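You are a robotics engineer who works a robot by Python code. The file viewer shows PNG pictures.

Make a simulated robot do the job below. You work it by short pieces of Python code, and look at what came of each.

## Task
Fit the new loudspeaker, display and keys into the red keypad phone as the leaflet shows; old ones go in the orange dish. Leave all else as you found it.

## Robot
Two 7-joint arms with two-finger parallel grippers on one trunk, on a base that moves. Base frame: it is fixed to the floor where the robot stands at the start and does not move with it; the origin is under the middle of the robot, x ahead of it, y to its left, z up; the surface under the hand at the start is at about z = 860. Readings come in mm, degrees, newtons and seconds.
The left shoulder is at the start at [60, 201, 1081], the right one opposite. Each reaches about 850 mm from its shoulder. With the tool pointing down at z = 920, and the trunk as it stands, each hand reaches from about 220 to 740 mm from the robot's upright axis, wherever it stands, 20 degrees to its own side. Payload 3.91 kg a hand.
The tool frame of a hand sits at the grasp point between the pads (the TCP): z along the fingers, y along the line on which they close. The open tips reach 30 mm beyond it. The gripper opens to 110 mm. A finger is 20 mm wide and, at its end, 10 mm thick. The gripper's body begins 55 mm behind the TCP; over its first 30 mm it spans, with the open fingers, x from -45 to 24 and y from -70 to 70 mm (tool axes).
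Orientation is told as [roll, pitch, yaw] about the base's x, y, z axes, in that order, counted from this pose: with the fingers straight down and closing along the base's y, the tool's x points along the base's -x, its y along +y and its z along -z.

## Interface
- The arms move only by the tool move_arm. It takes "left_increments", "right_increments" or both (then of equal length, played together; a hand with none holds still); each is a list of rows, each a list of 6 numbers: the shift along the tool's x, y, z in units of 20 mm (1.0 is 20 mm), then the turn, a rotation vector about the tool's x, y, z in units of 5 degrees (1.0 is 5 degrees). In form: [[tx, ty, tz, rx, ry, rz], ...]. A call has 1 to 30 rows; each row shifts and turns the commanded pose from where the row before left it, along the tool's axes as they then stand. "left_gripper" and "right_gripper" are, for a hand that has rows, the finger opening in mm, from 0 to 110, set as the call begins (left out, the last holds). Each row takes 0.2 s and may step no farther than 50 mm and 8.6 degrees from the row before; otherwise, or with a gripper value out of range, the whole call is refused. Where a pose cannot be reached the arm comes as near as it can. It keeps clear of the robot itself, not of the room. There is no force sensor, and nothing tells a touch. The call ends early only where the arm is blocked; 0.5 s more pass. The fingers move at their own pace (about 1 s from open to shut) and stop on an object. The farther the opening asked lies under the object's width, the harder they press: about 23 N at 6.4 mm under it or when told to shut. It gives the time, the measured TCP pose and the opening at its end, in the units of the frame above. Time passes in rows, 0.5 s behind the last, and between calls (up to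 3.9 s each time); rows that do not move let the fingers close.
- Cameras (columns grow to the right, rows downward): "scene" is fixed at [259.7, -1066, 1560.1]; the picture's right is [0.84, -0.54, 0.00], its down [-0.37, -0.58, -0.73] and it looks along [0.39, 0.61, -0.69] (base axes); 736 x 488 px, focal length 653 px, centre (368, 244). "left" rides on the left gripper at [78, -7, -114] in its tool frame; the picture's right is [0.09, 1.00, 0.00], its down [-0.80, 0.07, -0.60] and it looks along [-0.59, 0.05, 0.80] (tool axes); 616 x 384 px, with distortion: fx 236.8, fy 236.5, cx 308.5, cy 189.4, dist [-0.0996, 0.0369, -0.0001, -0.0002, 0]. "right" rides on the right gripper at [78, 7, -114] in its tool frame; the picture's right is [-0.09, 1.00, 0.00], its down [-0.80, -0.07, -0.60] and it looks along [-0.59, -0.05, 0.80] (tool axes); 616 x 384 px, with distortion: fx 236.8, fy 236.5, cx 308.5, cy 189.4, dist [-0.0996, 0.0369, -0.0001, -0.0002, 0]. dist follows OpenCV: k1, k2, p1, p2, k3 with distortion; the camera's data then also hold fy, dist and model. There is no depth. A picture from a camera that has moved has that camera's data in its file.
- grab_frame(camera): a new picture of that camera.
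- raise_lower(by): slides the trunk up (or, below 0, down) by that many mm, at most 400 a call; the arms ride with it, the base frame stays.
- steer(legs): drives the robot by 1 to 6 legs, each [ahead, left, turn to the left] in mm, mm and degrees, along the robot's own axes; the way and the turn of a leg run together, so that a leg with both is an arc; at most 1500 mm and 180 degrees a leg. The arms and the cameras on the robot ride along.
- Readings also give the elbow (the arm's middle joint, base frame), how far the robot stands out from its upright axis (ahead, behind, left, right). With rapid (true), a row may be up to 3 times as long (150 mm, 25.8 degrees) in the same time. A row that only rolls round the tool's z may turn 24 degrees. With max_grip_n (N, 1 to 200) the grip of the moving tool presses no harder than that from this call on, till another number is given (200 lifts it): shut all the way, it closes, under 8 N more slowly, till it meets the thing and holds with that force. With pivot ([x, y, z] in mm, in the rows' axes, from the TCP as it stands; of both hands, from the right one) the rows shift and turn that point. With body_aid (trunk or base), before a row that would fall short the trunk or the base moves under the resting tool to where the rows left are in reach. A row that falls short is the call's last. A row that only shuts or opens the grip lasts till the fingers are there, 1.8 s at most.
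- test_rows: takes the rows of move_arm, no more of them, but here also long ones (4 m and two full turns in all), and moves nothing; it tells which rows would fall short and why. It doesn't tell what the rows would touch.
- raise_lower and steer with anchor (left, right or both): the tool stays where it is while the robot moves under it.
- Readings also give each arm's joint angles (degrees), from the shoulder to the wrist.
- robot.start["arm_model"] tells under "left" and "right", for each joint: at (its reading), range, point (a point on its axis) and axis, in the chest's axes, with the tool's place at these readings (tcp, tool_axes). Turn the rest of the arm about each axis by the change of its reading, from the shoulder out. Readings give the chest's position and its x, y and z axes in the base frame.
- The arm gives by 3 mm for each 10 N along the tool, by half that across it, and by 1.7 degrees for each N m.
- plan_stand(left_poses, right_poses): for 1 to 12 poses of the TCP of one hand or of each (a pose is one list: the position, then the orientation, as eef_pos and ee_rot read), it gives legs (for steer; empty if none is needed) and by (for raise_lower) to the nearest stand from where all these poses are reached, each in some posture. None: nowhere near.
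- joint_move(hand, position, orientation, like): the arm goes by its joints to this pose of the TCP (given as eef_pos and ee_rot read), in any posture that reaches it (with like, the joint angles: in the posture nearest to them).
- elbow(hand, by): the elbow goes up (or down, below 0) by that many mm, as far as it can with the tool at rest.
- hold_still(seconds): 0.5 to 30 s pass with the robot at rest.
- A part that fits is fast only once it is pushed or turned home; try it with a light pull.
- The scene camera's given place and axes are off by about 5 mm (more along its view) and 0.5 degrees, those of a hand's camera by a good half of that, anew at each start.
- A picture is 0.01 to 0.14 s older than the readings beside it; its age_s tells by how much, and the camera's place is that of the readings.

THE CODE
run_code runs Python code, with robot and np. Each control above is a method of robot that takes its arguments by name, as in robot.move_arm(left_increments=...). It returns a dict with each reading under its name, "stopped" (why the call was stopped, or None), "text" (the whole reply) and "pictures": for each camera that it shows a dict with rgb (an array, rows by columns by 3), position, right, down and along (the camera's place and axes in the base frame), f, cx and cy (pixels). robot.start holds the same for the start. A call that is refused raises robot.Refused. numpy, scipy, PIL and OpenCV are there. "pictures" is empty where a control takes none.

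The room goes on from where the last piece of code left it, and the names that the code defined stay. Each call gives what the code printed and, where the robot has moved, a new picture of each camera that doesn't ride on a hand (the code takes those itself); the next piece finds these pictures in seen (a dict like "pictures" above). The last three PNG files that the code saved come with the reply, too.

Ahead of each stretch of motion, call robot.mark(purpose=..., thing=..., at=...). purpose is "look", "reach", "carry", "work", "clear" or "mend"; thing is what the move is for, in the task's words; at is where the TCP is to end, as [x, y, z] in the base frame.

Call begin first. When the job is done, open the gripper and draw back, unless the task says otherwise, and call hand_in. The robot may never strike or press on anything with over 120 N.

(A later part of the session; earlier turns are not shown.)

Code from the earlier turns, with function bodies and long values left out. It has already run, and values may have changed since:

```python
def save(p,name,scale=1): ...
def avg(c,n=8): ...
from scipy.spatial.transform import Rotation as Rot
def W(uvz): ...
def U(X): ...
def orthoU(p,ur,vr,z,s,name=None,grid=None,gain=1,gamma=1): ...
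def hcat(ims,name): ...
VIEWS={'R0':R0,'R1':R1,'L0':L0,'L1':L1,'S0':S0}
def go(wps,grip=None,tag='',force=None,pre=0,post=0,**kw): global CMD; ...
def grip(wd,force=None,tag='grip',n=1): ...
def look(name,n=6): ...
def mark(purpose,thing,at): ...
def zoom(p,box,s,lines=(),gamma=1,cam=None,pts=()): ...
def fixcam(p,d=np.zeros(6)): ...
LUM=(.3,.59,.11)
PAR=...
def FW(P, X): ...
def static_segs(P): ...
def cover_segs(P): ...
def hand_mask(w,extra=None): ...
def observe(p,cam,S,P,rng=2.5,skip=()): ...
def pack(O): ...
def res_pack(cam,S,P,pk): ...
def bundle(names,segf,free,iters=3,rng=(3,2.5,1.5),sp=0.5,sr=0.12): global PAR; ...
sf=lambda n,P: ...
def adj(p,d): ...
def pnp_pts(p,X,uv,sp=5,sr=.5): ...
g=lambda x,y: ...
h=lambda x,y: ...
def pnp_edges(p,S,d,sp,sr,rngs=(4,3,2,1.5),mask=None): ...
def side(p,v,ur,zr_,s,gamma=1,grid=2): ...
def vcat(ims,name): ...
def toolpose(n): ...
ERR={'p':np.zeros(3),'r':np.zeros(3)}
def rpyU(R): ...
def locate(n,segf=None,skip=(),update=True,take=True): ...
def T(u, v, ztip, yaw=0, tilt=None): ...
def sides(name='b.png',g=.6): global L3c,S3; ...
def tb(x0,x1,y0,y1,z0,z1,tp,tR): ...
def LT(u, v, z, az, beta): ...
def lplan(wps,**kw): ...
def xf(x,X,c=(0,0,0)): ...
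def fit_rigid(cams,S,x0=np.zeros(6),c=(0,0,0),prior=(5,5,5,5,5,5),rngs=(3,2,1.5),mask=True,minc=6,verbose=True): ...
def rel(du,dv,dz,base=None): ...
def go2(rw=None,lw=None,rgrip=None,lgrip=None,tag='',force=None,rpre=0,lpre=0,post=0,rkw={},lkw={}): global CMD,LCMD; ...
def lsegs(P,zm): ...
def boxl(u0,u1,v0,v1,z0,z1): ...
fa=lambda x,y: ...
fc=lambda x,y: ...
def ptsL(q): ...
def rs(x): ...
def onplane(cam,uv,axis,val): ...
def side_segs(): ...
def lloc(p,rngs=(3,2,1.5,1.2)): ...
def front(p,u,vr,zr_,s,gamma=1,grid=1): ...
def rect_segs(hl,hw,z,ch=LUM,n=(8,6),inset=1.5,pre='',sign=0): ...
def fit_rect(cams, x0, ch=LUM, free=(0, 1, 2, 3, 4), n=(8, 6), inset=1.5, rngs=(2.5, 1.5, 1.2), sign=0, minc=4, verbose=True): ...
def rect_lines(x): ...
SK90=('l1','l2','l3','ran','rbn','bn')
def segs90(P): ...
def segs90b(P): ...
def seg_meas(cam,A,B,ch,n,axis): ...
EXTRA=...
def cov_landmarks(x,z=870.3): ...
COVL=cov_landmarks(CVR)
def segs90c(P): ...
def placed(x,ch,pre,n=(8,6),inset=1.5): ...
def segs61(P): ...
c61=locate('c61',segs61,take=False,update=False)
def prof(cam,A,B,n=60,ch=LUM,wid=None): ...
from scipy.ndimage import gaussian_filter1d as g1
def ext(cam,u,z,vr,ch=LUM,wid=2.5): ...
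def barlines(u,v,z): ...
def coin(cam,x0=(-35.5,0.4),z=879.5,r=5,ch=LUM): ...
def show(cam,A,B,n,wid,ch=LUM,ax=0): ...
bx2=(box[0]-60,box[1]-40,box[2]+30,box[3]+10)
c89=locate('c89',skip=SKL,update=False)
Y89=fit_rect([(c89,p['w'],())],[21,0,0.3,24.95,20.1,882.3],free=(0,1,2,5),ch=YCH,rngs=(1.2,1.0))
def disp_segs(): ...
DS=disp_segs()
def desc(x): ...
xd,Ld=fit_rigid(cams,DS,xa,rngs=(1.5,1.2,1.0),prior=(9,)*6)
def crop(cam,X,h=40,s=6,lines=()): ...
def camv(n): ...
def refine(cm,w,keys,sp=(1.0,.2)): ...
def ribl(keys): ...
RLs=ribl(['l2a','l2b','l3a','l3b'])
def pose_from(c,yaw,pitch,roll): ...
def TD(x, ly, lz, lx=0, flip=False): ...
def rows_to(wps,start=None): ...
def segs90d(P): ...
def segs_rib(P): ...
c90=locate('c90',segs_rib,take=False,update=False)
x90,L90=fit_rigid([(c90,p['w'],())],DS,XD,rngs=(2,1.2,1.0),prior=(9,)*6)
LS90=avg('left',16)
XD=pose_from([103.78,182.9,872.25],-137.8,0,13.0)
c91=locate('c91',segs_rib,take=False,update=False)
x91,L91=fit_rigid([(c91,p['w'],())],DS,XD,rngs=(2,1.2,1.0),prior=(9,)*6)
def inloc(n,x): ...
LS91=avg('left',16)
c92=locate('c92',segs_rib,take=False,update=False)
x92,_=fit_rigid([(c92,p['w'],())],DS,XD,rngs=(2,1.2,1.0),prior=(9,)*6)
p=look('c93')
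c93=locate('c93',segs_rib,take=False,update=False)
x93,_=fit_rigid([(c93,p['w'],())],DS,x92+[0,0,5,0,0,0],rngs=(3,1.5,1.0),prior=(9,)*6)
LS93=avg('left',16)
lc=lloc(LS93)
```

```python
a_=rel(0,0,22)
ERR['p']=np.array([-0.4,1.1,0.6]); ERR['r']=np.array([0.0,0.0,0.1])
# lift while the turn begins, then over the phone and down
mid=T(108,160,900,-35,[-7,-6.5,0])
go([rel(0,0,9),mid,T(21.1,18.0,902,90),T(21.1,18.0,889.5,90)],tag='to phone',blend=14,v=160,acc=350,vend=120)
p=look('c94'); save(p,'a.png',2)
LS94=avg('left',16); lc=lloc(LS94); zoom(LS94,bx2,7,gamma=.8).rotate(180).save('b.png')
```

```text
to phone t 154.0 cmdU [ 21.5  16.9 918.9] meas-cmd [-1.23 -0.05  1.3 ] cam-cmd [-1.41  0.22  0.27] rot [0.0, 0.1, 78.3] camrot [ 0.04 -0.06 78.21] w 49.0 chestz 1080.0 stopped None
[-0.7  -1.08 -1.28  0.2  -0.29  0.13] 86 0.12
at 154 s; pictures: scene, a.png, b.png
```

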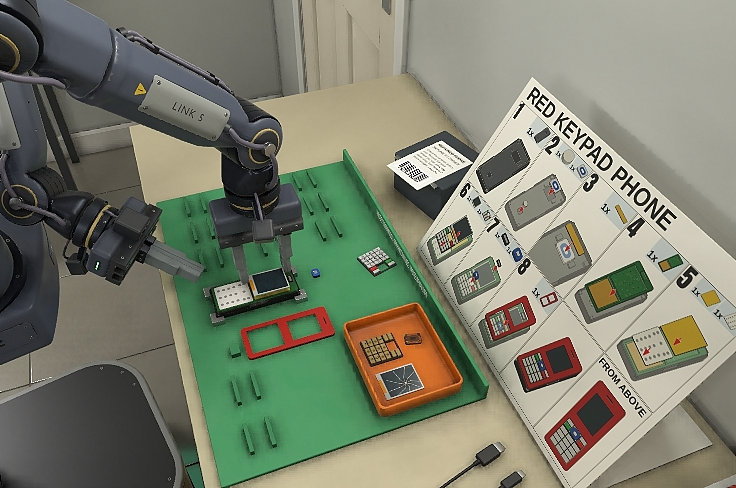

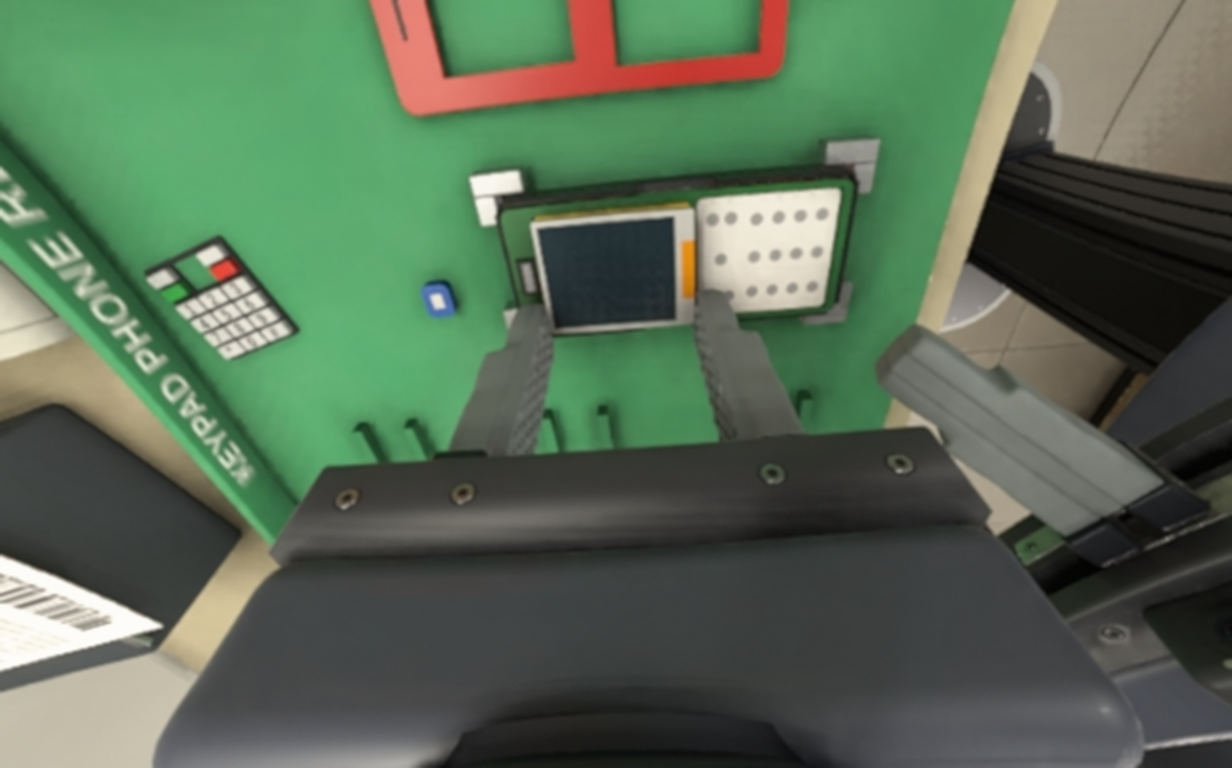

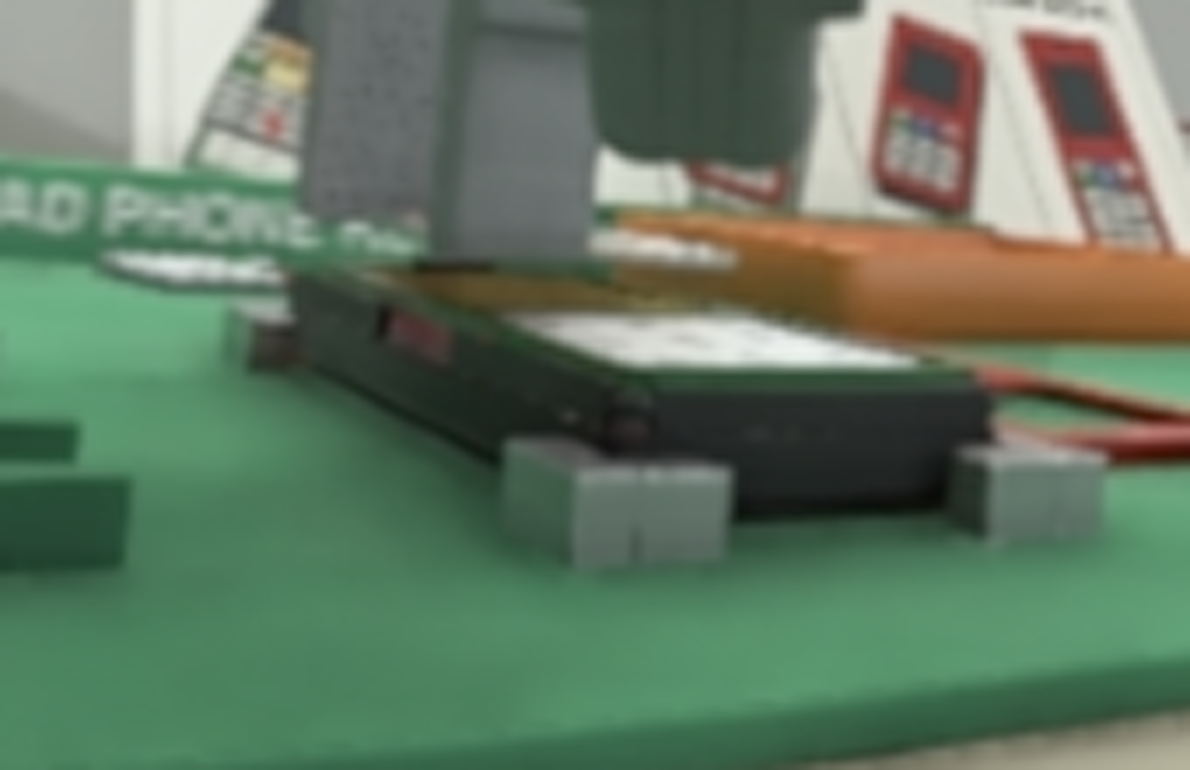

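```python
print(COVL.keys() if isinstance(COVL,dict) else COVL); print(SK90)
def segsP90(P):
    z=P['zc'];hu,hv,ue,ve=P['hu'],P['hv'],P['ue'],P['ve'];ch=(.5,0,.5);S={}
    for su in(-1,1):
        S['s%d'%su]=([su*(ue+1),-hv,z],[su*(hu-1),-hv,z],ch,5)
        S['e%d'%su]=([su*hu,-hv+1,z],[su*hu,-ve-1,z],ch,5)
        S['a%d'%su]=([su*ue,-hv+1,z],[su*ue,-hv+5,z],ch,2)
    S['eL']=([-hu,ve+1,z],[-hu,hv-1,z],ch,4); S['sL']=([-ue-1,hv,z],[-hu+1,hv,z],ch,4)
    S.update(EXTRA); S.update(COVL); return S
c94=locate('c94',segsP90,take=False)
D94=fit_rect([(c94,p['w'],('F',))],[-29.76,0.1,0.15,23.1,21.1,882.3],free=(0,1,2),rngs=(1.5,1.2))
tp,tR=toolpose('c94'); tip=U(tp+tR@[0,0,30])
x94,L94=fit_rigid([(c94,p['w'],())],DS,pose_from([tip[0],tip[1]-18,tip[2]+1.6],0,0,0),rngs=(2,1.2,1.0),prior=(9,)*6); desc(x94); print(inloc('c94',x94))
zoom(p,(225,60,450,190),6,lines=L94+rect_lines(D94)+[W(np.array(s_[:2])) for s_ in segsP90(PAR).values()]+rect_lines(np.r_[Y89[:5],882.3])[1:2],cam=c94).save('a.png')
crop(lc,x94[:3],45,15,L94).rotate(180).crop((0,450,1350,950)).save('b.png')
```

```text
dict_keys(['x_covL', 'x_covR', 'x_covF', 'x_covN'])
('l1', 'l2', 'l3', 'ran', 'rbn', 'bn')
c94 TIP [ 20.8   17.03 889.99] rpy [ 0.09  0.01 89.93] | tip-cmd [-0.7   0.13  1.09] rot err [-0.01  0.09  0.03] | d [ 0.76 -0.08  0.81 -0.07  0.05  0.02] n 53 med 0.3
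rect u,v,yaw,hl,hw,z [-29.41   0.12   0.29  23.1   21.1  882.3 ] sd [0.08 0.06 0.2 ]
    {'L': (5, 0.0), 'R': (8, -0.04), 'N': (6, 0.02)}
pose [ 21.03  -0.86 890.94   0.83   0.68  -0.33] sd [0.06 0.15 0.36 0.41 0.79 0.31]
    {'oL': (10, -0.11), 'oR': (10, 0.04), 'oF': (5, 0.27), 'oN': (5, 0.09), 'sL': (10, 0.13), 'sR': (10, -0.02), 'sF': (5, -0.38), 'sN': (8, -0.1)}
centre [ 21.03  -0.86 890.94] yaw -0.32 pitch(long) -0.68 roll(y up) 0.83 corners [[46.2, -21.0, 890.3], [-4.4, -20.7, 890.9], [-4.2, 19.3, 891.5], [46.4, 19.0, 890.9]]
[-0.32 17.87 -1.21]
at 154 s; pictures: a.png, b.png
```

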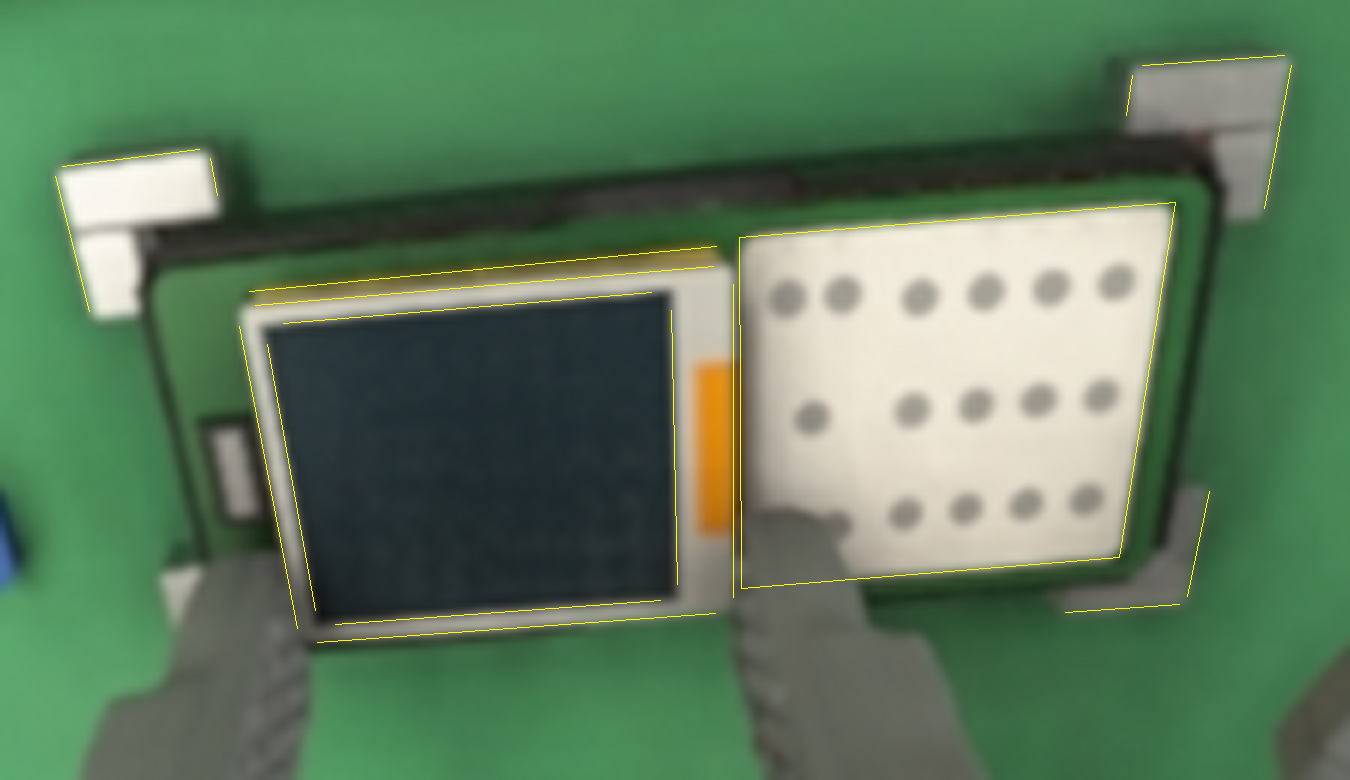

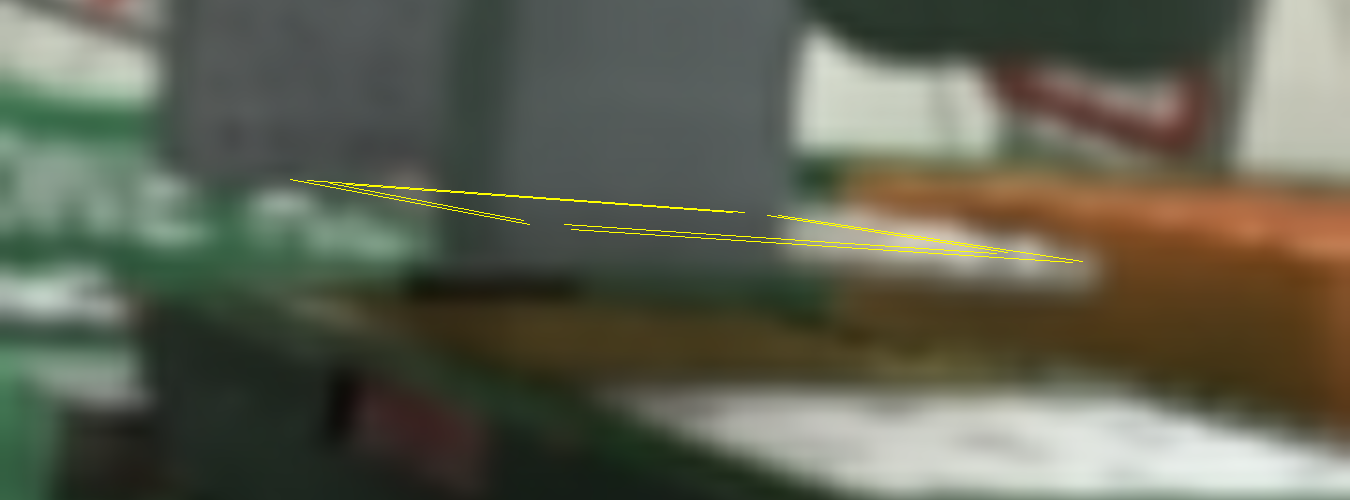

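```python
go([T(21.2,17.95,887,90.2),T(21.2,17.95,884.8,90.2)],tag='align',v=25,acc=120,blend=1)
c95=locate('c95',segsP90); p=VIEWS['c95']
D95=fit_rect([(c95,p['w'],('F',))],[-29.76,0.1,0.15,23.1,21.1,882.0],free=(0,1,2),rngs=(1.5,1.2))
tp,tR=toolpose('c95'); tip=U(tp+tR@[0,0,30])
x95,L95=fit_rigid([(c95,p['w'],())],DS,pose_from([tip[0],tip[1]-18,tip[2]+1.3],0,0,0),rngs=(2,1.2,1.0),prior=(9,)*6); desc(x95); print(inloc('c95',x95))
zoom(p,(235,70,400,190),8,cam=c95,gamma=.8).save('a.png')
LS95=avg('left',16); lc=lloc(LS95); crop(lc,x95[:3],45,15).rotate(180).crop((0,450,1350,950)).save('b.png')
```

```text
align t 154.8 cmdU [ 21.85  17.81 913.71] meas-cmd [-1.06 -0.54  0.69] cam-cmd [-0.46  0.18  0.06] rot [-0.1, 0.0, 78.3] camrot [ 0.01 -0.05 78.22] w 49.0 chestz 1080.0 stopped None
c95 TIP [ 22.    17.87 884.3 ] rpy [ 0.08  0.02 89.91] | tip-cmd [0.1  0.05 0.59] rot err [-0.04  0.18 -0.26] | d [ 0.65 -0.11  0.53 -0.08  0.08 -0.03] n 49 med 0.21
rect u,v,yaw,hl,hw,z [-29.53   0.11   0.12  23.1   21.1  882.  ] sd [0.08 0.06 0.24]
    {'L': (4, -0.04), 'R': (8, -0.05), 'N': (6, -0.02)}
pose [ 22.13  -0.3  885.97   0.44   0.61  -0.48] sd [0.07 0.18 0.43 0.48 0.99 0.37]
    {'oL': (10, -0.23), 'oR': (10, 0.07), 'oF': (5, 0.36), 'oN': (5, -0.41), 'sL': (10, 0.2), 'sR': (10, -0.01), 'sF': (5, -0.29), 'sN': (8, 0.14)}
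centre [ 22.13  -0.3  885.97] yaw -0.48 pitch(long) -0.61 roll(y up) 0.44 corners [[47.3, -20.5, 885.5], [-3.3, -20.1, 886.1], [-3.0, 19.9, 886.4], [47.6, 19.5, 885.9]]
[-0.27 18.16 -1.81]
[-0.77 -1.11 -1.17  0.19 -0.28  0.13] 87 0.13
at 155 s; pictures: scene, a.png, b.png
```

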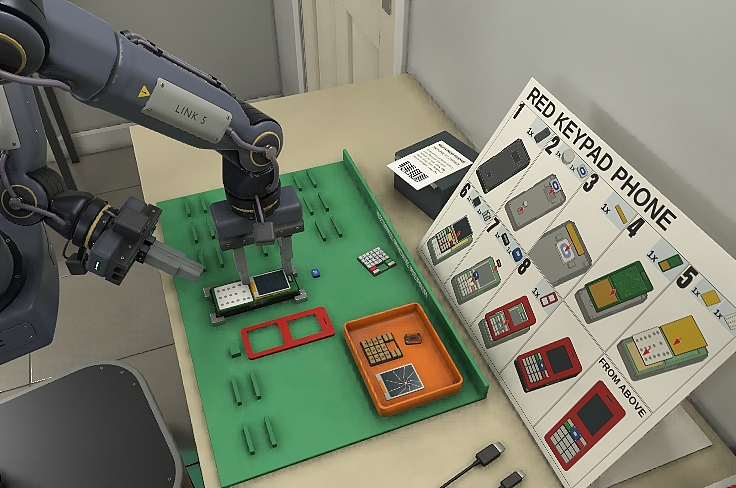

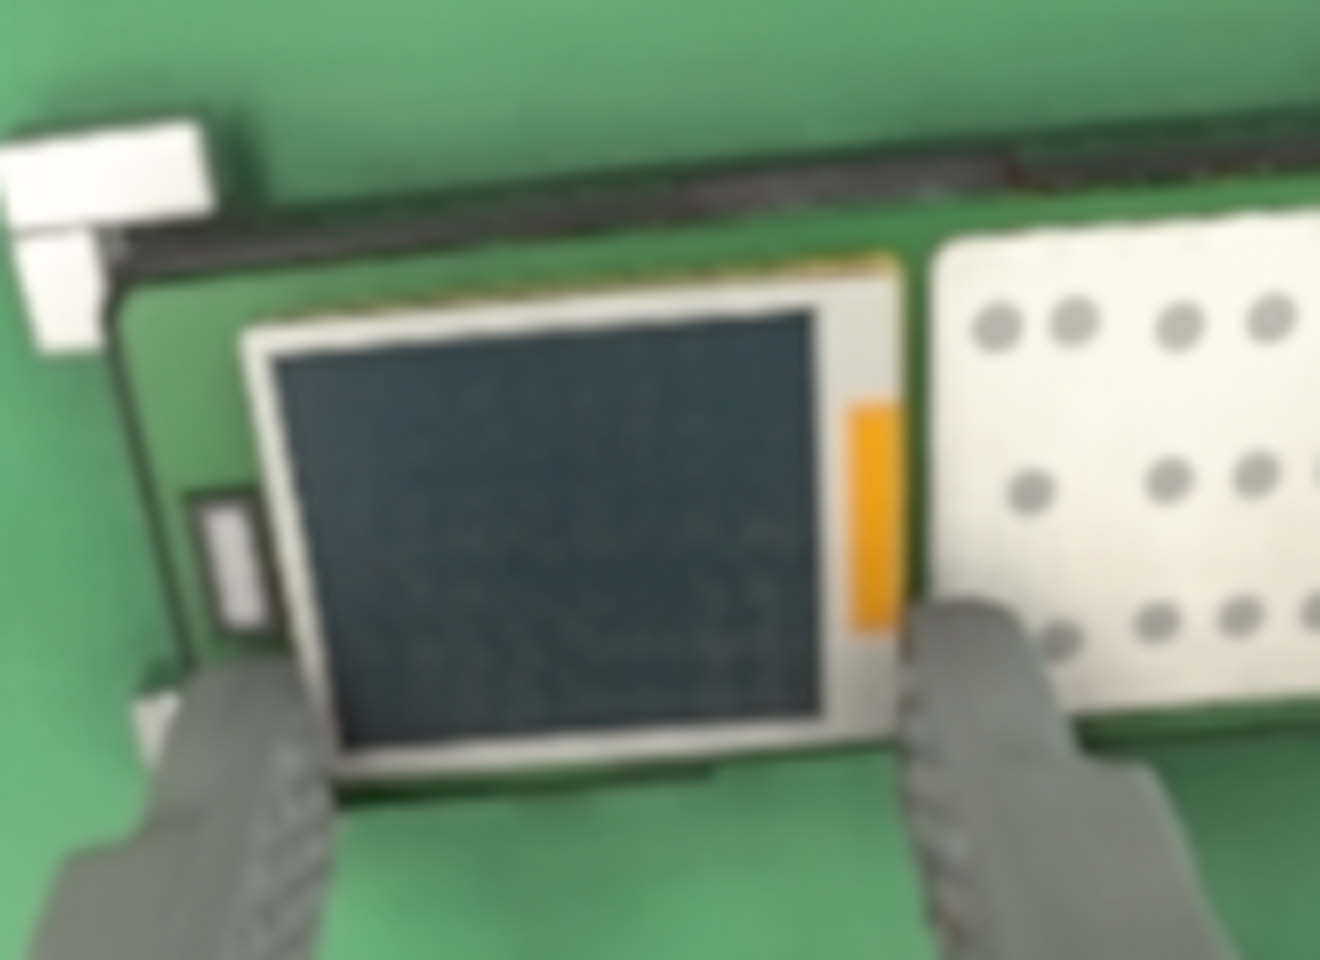

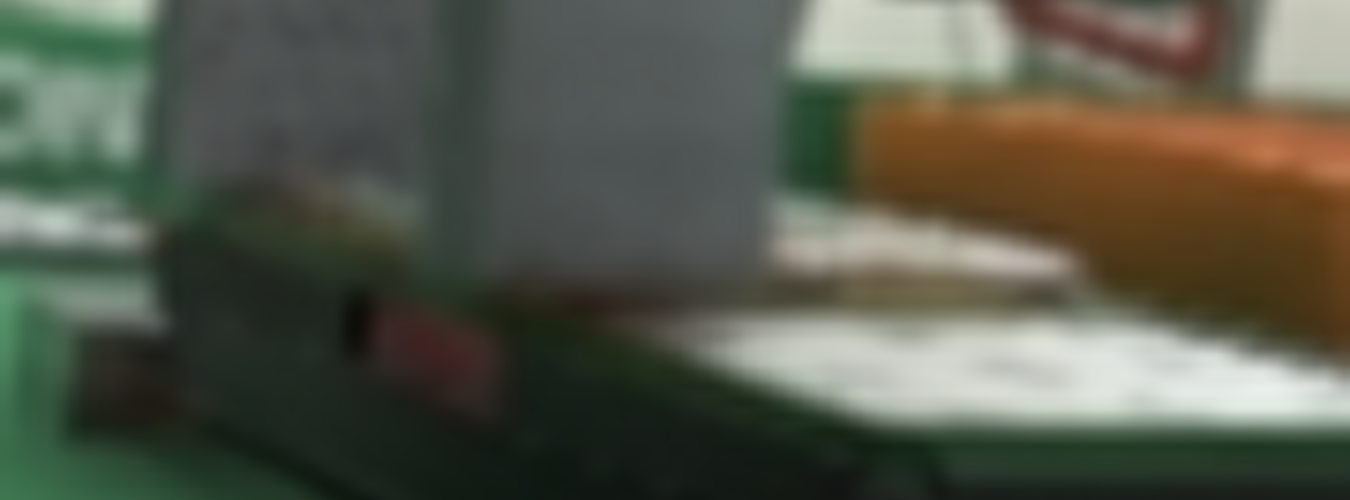

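```python
ERR['p']=np.array([0.1,0.05,0.6]); ERR['r']=np.array([0,0.1,-0.26])
go([T(21.25,17.87,884.2,90.45),T(21.25,17.87,883.4,90.45)],tag='lower',v=6,acc=40,blend=.2)
c96=locate('c96',segsP90,update=False); p=VIEWS['c96']
D96=fit_rect([(c96,p['w'],('F',))],[-29.76,0.1,0.15,23.1,21.1,882.0],free=(0,1,2),rngs=(1.5,1.2))
tp,tR=toolpose('c96'); tip=U(tp+tR@[0,0,30])
x96,L96=fit_rigid([(c96,p['w'],())],DS,pose_from([tip[0],tip[1]-18,tip[2]+1.3],0,0,0),rngs=(2,1.2,1.0),prior=(9,)*6); desc(x96); print(inloc('c96',x96))
zoom(p,(235,70,400,190),8,cam=c96,gamma=.8).save('a.png')
LS96=avg('left',16); lc=lloc(LS96); crop(lc,x95[:3],45,15).rotate(180).crop((0,450,1350,950)).save('b.png')
```

```text
lower t 155.3 cmdU [ 21.1   17.82 912.8 ] meas-cmd [-0.52  0.02  0.9 ] cam-cmd [-0.45 -0.17  1.14] rot [0.0, 0.0, 78.8] camrot [ 0.08 -0.11 78.96] w 49.0 chestz 1080.0 stopped None
c96 TIP [ 21.07  17.72 884.31] rpy [ 0.14 -0.04 90.5 ] | tip-cmd [-0.08 -0.1   1.51] rot err [ 0.04  0.24 -0.21] | d [ 0.49  0.05  0.37 -0.07  0.06 -0.18] n 48 med 0.21
rect u,v,yaw,hl,hw,z [-29.55   0.05   0.14  23.1   21.1  882.  ] sd [0.08 0.06 0.21]
    {'L': (3, -0.09), 'R': (8, -0.07), 'N': (6, -0.03)}
pose [ 21.43  -0.34 885.62   0.92   0.74   0.27] sd [0.06 0.16 0.39 0.46 0.89 0.33]
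    {'oL': (10, -0.19), 'oR': (10, -0.03), 'oF': (5, 0.37), 'oN': (5, -0.09), 'sL': (10, 0.2), 'sR': (10, 0.08), 'sF': (5, -0.33), 'sN': (8, 0.03)}
centre [ 21.43  -0.34 885.62] yaw 0.28 pitch(long) -0.74 roll(y up) 0.92 corners [[46.8, -20.2, 885.0], [-3.8, -20.5, 885.6], [-4.0, 19.5, 886.3], [46.6, 19.8, 885.6]]
[-0.25 18.03 -1.61]
[-0.78 -1.1  -1.23  0.19 -0.3   0.13] 88 0.13
at 155 s; pictures: scene, a.png, b.png
```

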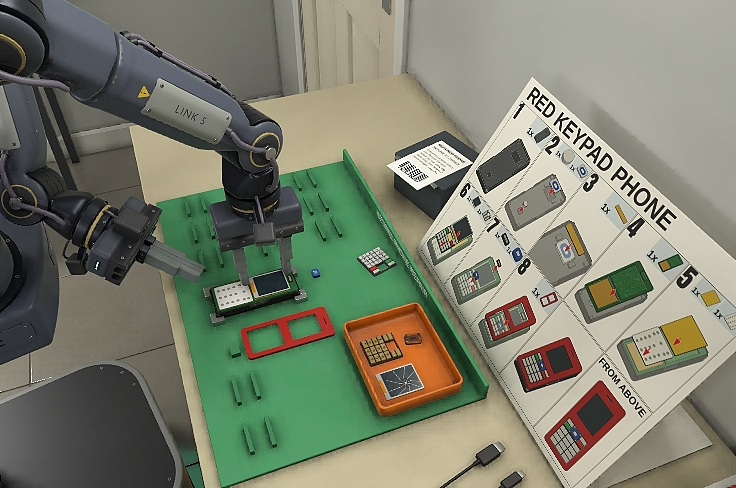

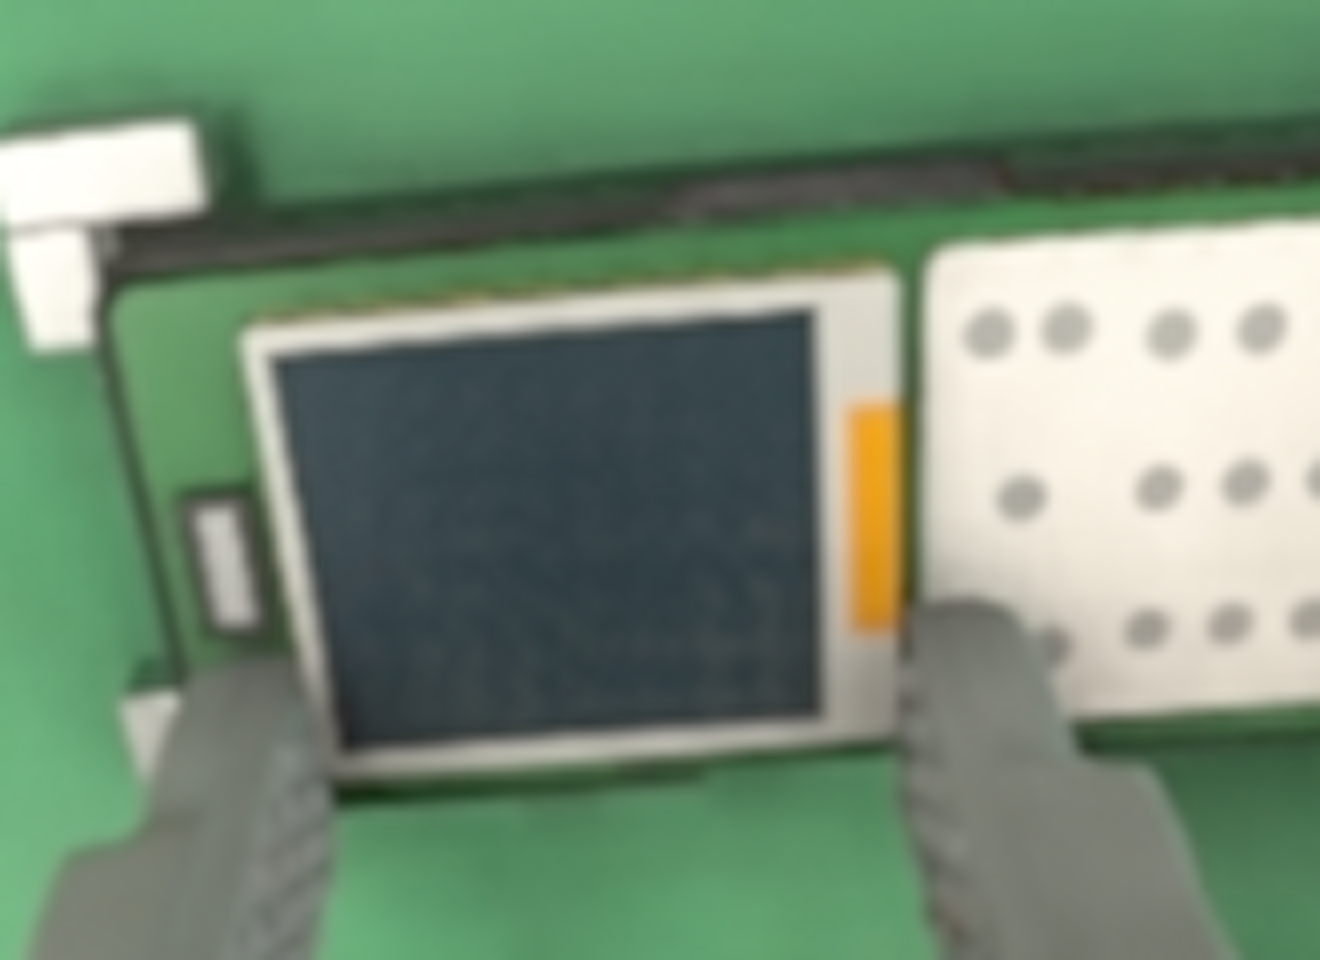

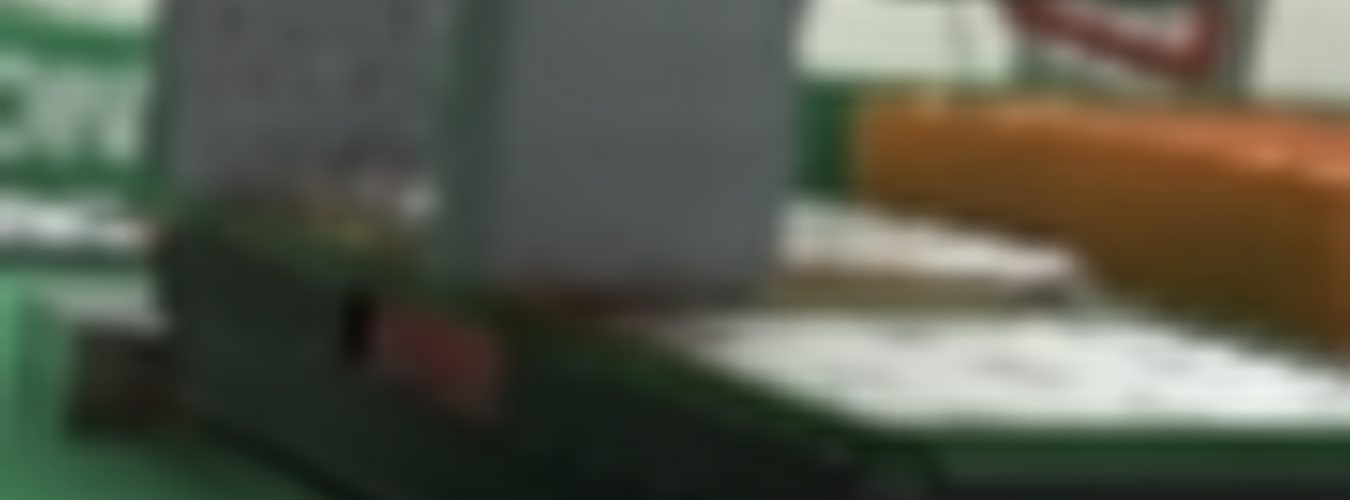

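```python
go([rel(0.1,0.1,-1.0)],tag='lower')
c97=locate('c97',segsP90,update=False); p=VIEWS['c97']
D97=fit_rect([(c97,p['w'],('F',))],[-29.76,0.1,0.15,23.1,21.1,882.0],free=(0,1,2),rngs=(1.5,1.2))
tp,tR=toolpose('c97'); tip=U(tp+tR@[0,0,30])
x97,L97=fit_rigid([(c97,p['w'],())],DS,pose_from([tip[0],tip[1]-18,tip[2]+1.3],0,0,0),rngs=(2,1.2,1.0),prior=(9,)*6); desc(x97); print(inloc('c97',x97))
zoom(p,(235,70,400,190),8,cam=c97,gamma=.8).save('a.png')
LS97=avg('left',16); lc=lloc(LS97); crop(lc,x95[:3],45,15).rotate(180).crop((0,450,1350,950)).save('b.png')
```

```text
lower t 155.8 cmdU [ 21.2   17.92 911.8 ] meas-cmd [-0.45  1.07  2.1 ] cam-cmd [ 0.17 -0.71  1.37] rot [0.0, 0.0, 78.9] camrot [ 0.08 -0.13 78.88] w 49.0 chestz 1080.0 stopped None
c97 TIP [ 21.29  18.15 883.64] rpy [ 0.1  -0.08 90.63] | tip-cmd [0.04 0.23 1.84] rot err [ 0.08  0.2  -0.08] | d [-0.03  0.9   0.47 -0.05  0.02  0.04] n 43 med 0.15
rect u,v,yaw,hl,hw,z [-29.46   0.05   0.17  23.1   21.1  882.  ] sd [0.08 0.06 0.2 ]
    {'L': (3, 0.04), 'R': (8, -0.01), 'N': (6, -0.01)}
pose [ 21.67   0.16 884.9    0.79   0.42   0.27] sd [0.07 0.16 0.39 0.46 0.91 0.33]
    {'oL': (10, -0.22), 'oR': (10, 0.1), 'oF': (5, 0.35), 'oN': (5, -0.11), 'sL': (10, 0.21), 'sR': (10, -0.04), 'sF': (5, -0.33), 'sN': (8, 0.06)}
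centre [ 21.67   0.16 884.9 ] yaw 0.27 pitch(long) -0.42 roll(y up) 0.79 corners [[47.1, -19.7, 884.4], [-3.5, -20.0, 884.8], [-3.7, 20.0, 885.4], [46.9, 20.3, 885.0]]
[-0.28 17.98 -1.51]
[-0.75 -1.15 -1.27  0.19 -0.28  0.13] 86 0.13
at 156 s; pictures: scene, a.png, b.png
```

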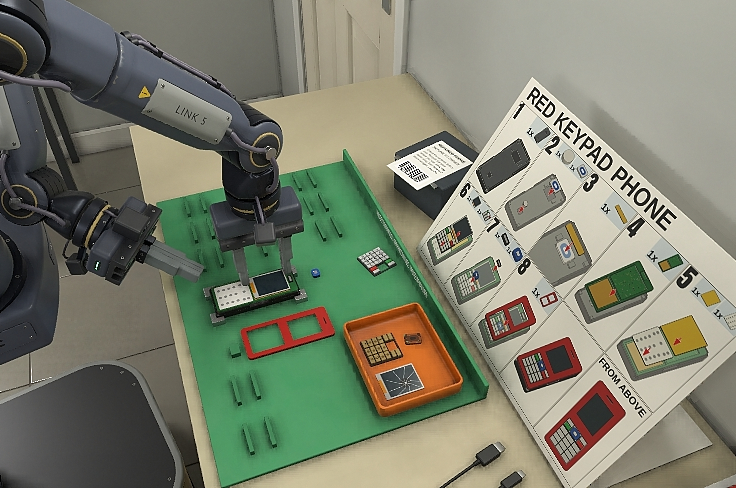

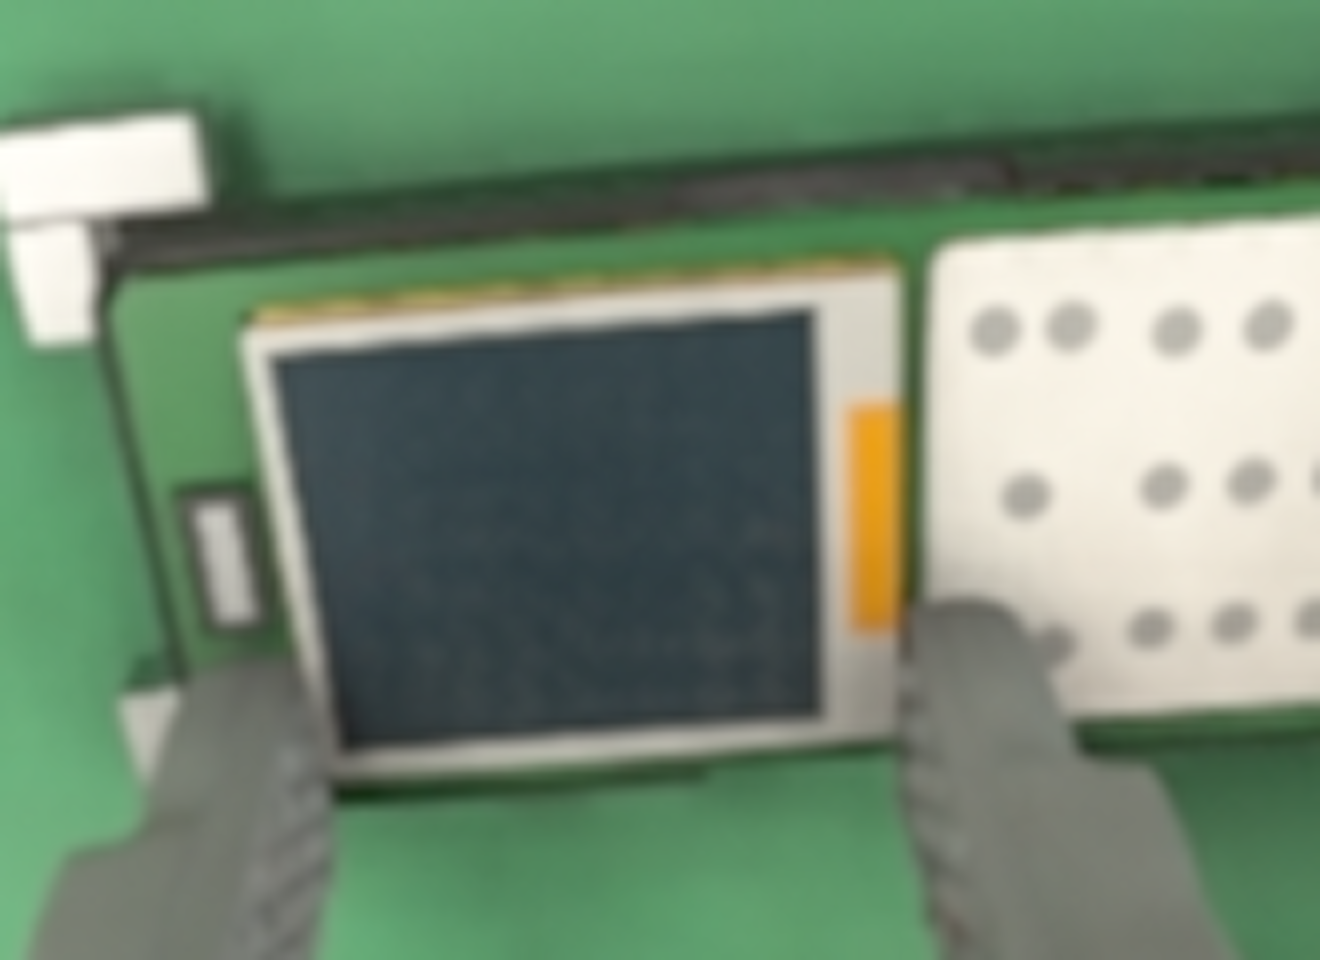

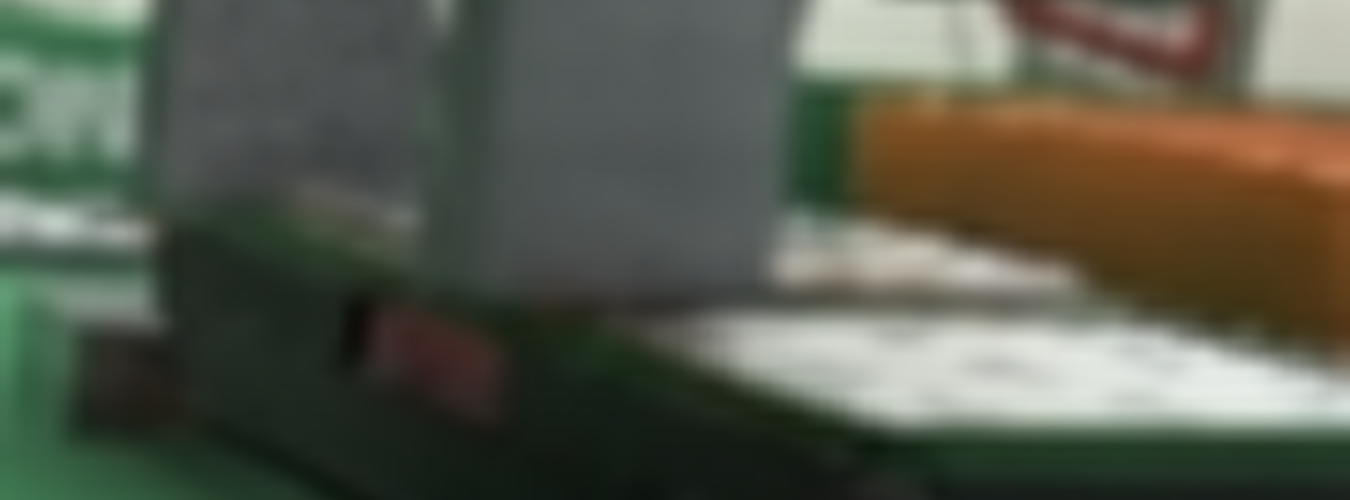

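```python
go([rel(0,-0.55,0.55)],tag='trim')
c98=locate('c98',segsP90,update=False); p=VIEWS['c98']
D98=fit_rect([(c98,p['w'],('F',))],[-29.76,0.1,0.15,23.1,21.1,882.0],free=(0,1,2),rngs=(1.5,1.2))
tp,tR=toolpose('c98'); tip=U(tp+tR@[0,0,30])
x98,L98=fit_rigid([(c98,p['w'],())],DS,pose_from([tip[0],tip[1]-18,tip[2]+1.3],0,0,0),rngs=(2,1.2,1.0),prior=(9,)*6); desc(x98); print(inloc('c98',x98))
zoom(p,(235,70,400,190),8,cam=c98,gamma=.8).save('a.png')
```

```text
trim t 156.1 cmdU [ 21.2   17.37 912.35] meas-cmd [-0.49  1.31  1.55] cam-cmd [ 0.04 -0.45  0.85] rot [0.0, -0.1, 78.9] camrot [ 0.08 -0.16 78.88] w 49.0 chestz 1080.0 stopped None
c98 TIP [ 21.2   17.85 883.62] rpy [ 0.09 -0.09 90.61] | tip-cmd [-0.05  0.48  1.27] rot err [ 0.09  0.19 -0.1 ] | d [ 0.01  0.89  0.42 -0.06  0.01  0.02] n 43 med 0.13
rect u,v,yaw,hl,hw,z [-29.47  -0.18   0.05  23.1   21.1  882.  ] sd [0.08 0.06 0.22]
    {'L': (3, -0.12), 'R': (8, -0.09), 'N': (6, -0.02)}
pose [ 21.58  -0.16 884.86   0.9    0.67   0.38] sd [0.06 0.16 0.4  0.46 0.89 0.33]
    {'oL': (10, -0.19), 'oR': (10, 0.06), 'oF': (5, 0.37), 'oN': (5, -0.09), 'sL': (10, 0.21), 'sR': (10, -0.0), 'sF': (5, -0.38), 'sN': (8, 0.02)}
centre [ 21.58  -0.16 884.86] yaw 0.39 pitch(long) -0.66 roll(y up) 0.9 corners [[47.0, -20.0, 884.3], [-3.6, -20.3, 884.8], [-3.8, 19.7, 885.5], [46.7, 20.0, 884.9]]
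[-0.25 17.99 -1.53]
at 156 s; pictures: scene, a.png
```

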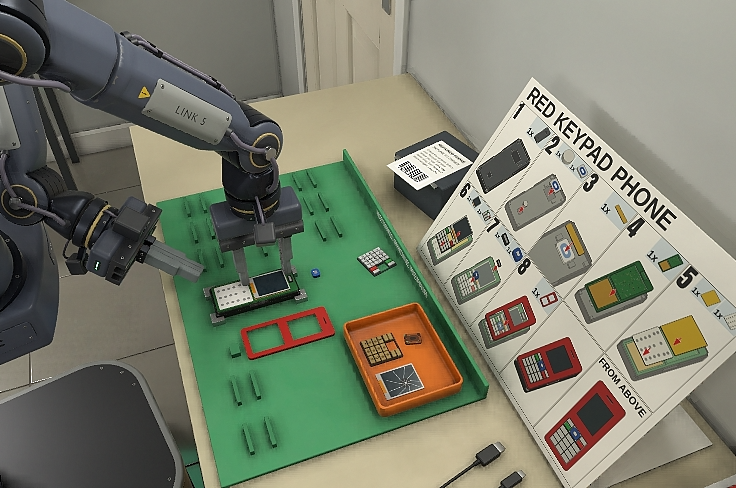

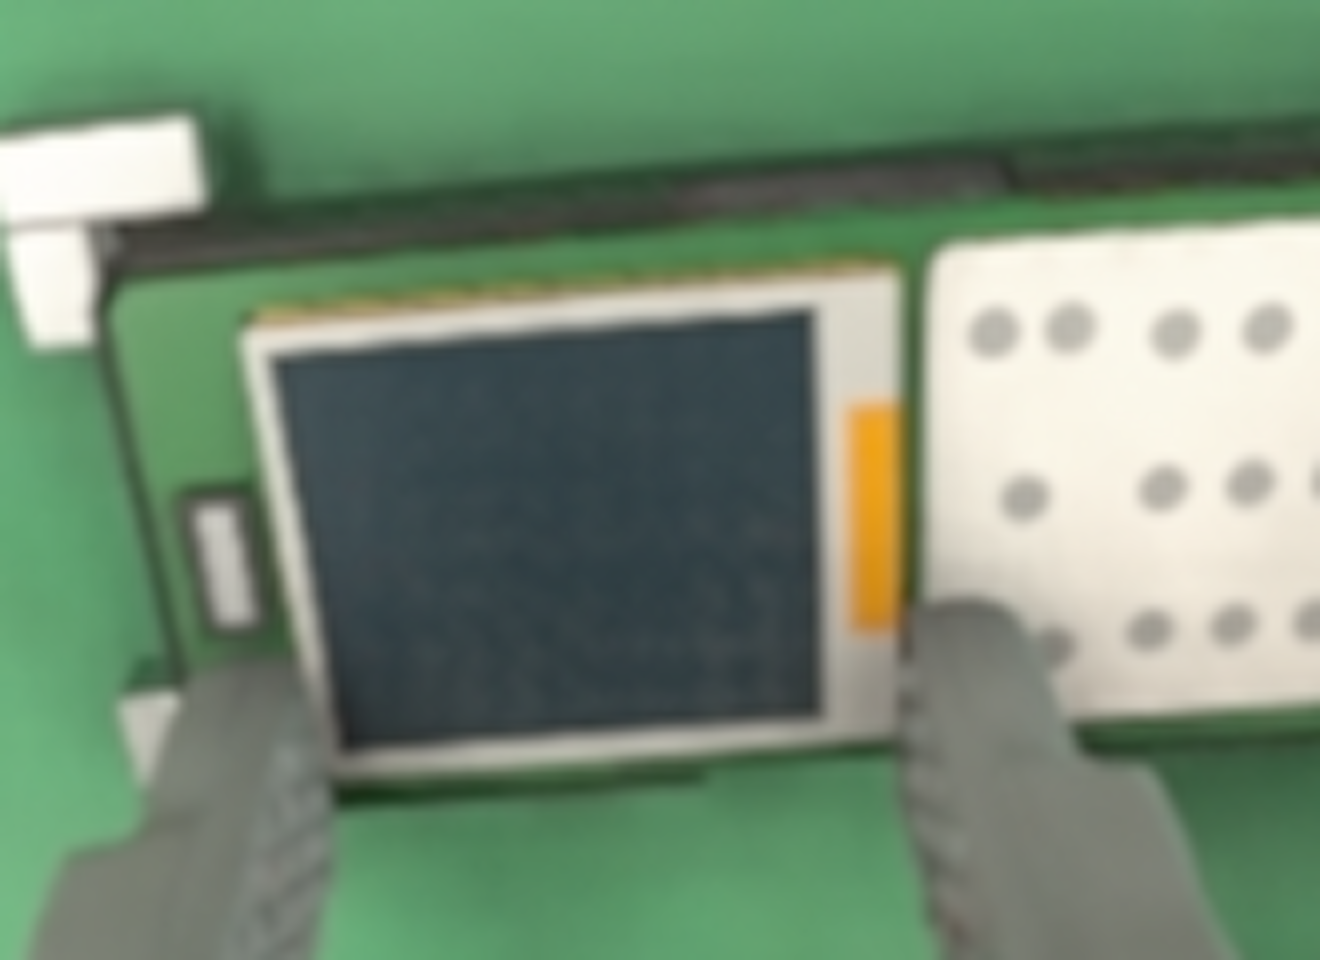

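```python
for nme,cm in (('c94',c94),('c95',c95),('c96',c96),('c97',c97),('c98',c98)):
    out=[]
    for u in (4,21,38):
        P_,yR=prof(cm,(u,-22.5,882),(u,-15.5,882),71,ch=(1,0,0),wid=(5,0,0)); _,yB=prof(cm,(u,-22.5,882),(u,-15.5,882),71,ch=(0,0,1),wid=(5,0,0))
        d_=yR-yB; base=np.linspace(d_[:5].mean(),5,71)
        kR=np.argmax(np.gradient(g1(yR,2))[:45]); kB=np.argmax(np.gradient(g1(yB,2))[:60])
        out.append((round(P_[kR,1],2),round(P_[kB,1],2),round((d_-base)[:50].sum()*.1/160,2)))
    print(nme,[tuple(map(float,o)) for o in out])
cm=c98
for ch in ((1,0,0),(0,1,0),(0,0,1)): show(cm,(21,-23,882),(21,-15,882),17,(10,0,0),ch=ch,ax=1)
for ch in ((1,0,0),(0,1,0),(0,0,1)): show(cm,(21,17,882),(21,27,882),21,(10,0,0),ch=ch,ax=1)
hcat([orthoU(c89,(-12,50),(-28,28),882,12,grid=None,gamma=.9),orthoU(c61,(38,100),(66,122),874.7,12,grid=None,gamma=.9)],'a.png')
```

```text
c94 [(-20.0, -18.0, 1.01), (-18.2, -18.2, 0.75), (-18.2, -18.2, 0.86)]
c95 [(-18.8, -18.8, 0.81), (-19.1, -19.1, 0.53), (-19.2, -19.2, 0.4)]
c96 [(-19.3, -19.3, 0.51), (-19.3, -19.3, 0.43), (-19.2, -19.1, 0.44)]
c97 [(-20.2, -19.0, 0.92), (-19.0, -19.0, 0.8), (-20.4, -18.8, 0.98)]
c98 [(-19.4, -19.3, 0.76), (-19.4, -19.3, 0.66), (-19.1, -19.1, 0.82)]
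-23.0:62 -22.5:63 -22.0:62 -21.5:65 -21.0:77 -20.5:96 -20.0:121 -19.5:151 -19.0:188 -18.5:207 -18.0:199 -17.5:162 -17.0:108 -16.5:60 -16.0:39 -15.5:37 -15.0:38
-23.0:109 -22.5:113 -22.0:111 -21.5:106 -21.0:104 -20.5:106 -20.0:117 -19.5:142 -19.0:179 -18.5:201 -18.0:196 -17.5:163 -17.0:112 -16.5:68 -16.0:50 -15.5:50 -15.0:51
-23.0:64 -22.5:65 -22.0:62 -21.5:56 -21.0:53 -20.5:57 -20.0:76 -19.5:111 -19.0:158 -18.5:185 -18.0:183 -17.5:154 -17.0:107 -16.5:67 -16.0:52 -15.5:54 -15.0:56
17.0:38 17.5:36 18.0:39 18.5:55 19.0:86 19.5:124 20.0:153 20.5:165 21.0:158 21.5:133 22.0:99 22.5:68 23.0:50 23.5:41 24.0:36 24.5:37 25.0:44 25.5:52 26.0:59 26.5:61 27.0:61
17.0:47 17.5:45 18.0:46 18.5:60 19.0:89 19.5:124 20.0:152 20.5:165 21.0:161 21.5:141 22.0:113 22.5:89 23.0:74 23.5:67 24.0:63 24.5:65 25.0:75 25.5:88 26.0:99 26.5:106 27.0:109
17.0:49 17.5:46 18.0:45 18.5:58 19.0:84 19.5:117 20.0:142 20.5:152 21.0:145 21.5:121 22.0:90 22.5:63 23.0:47 23.5:40 24.0:36 24.5:38 25.0:47 25.5:57 26.0:65 26.5:69 27.0:71
at 156 s; pictures: a.png
```

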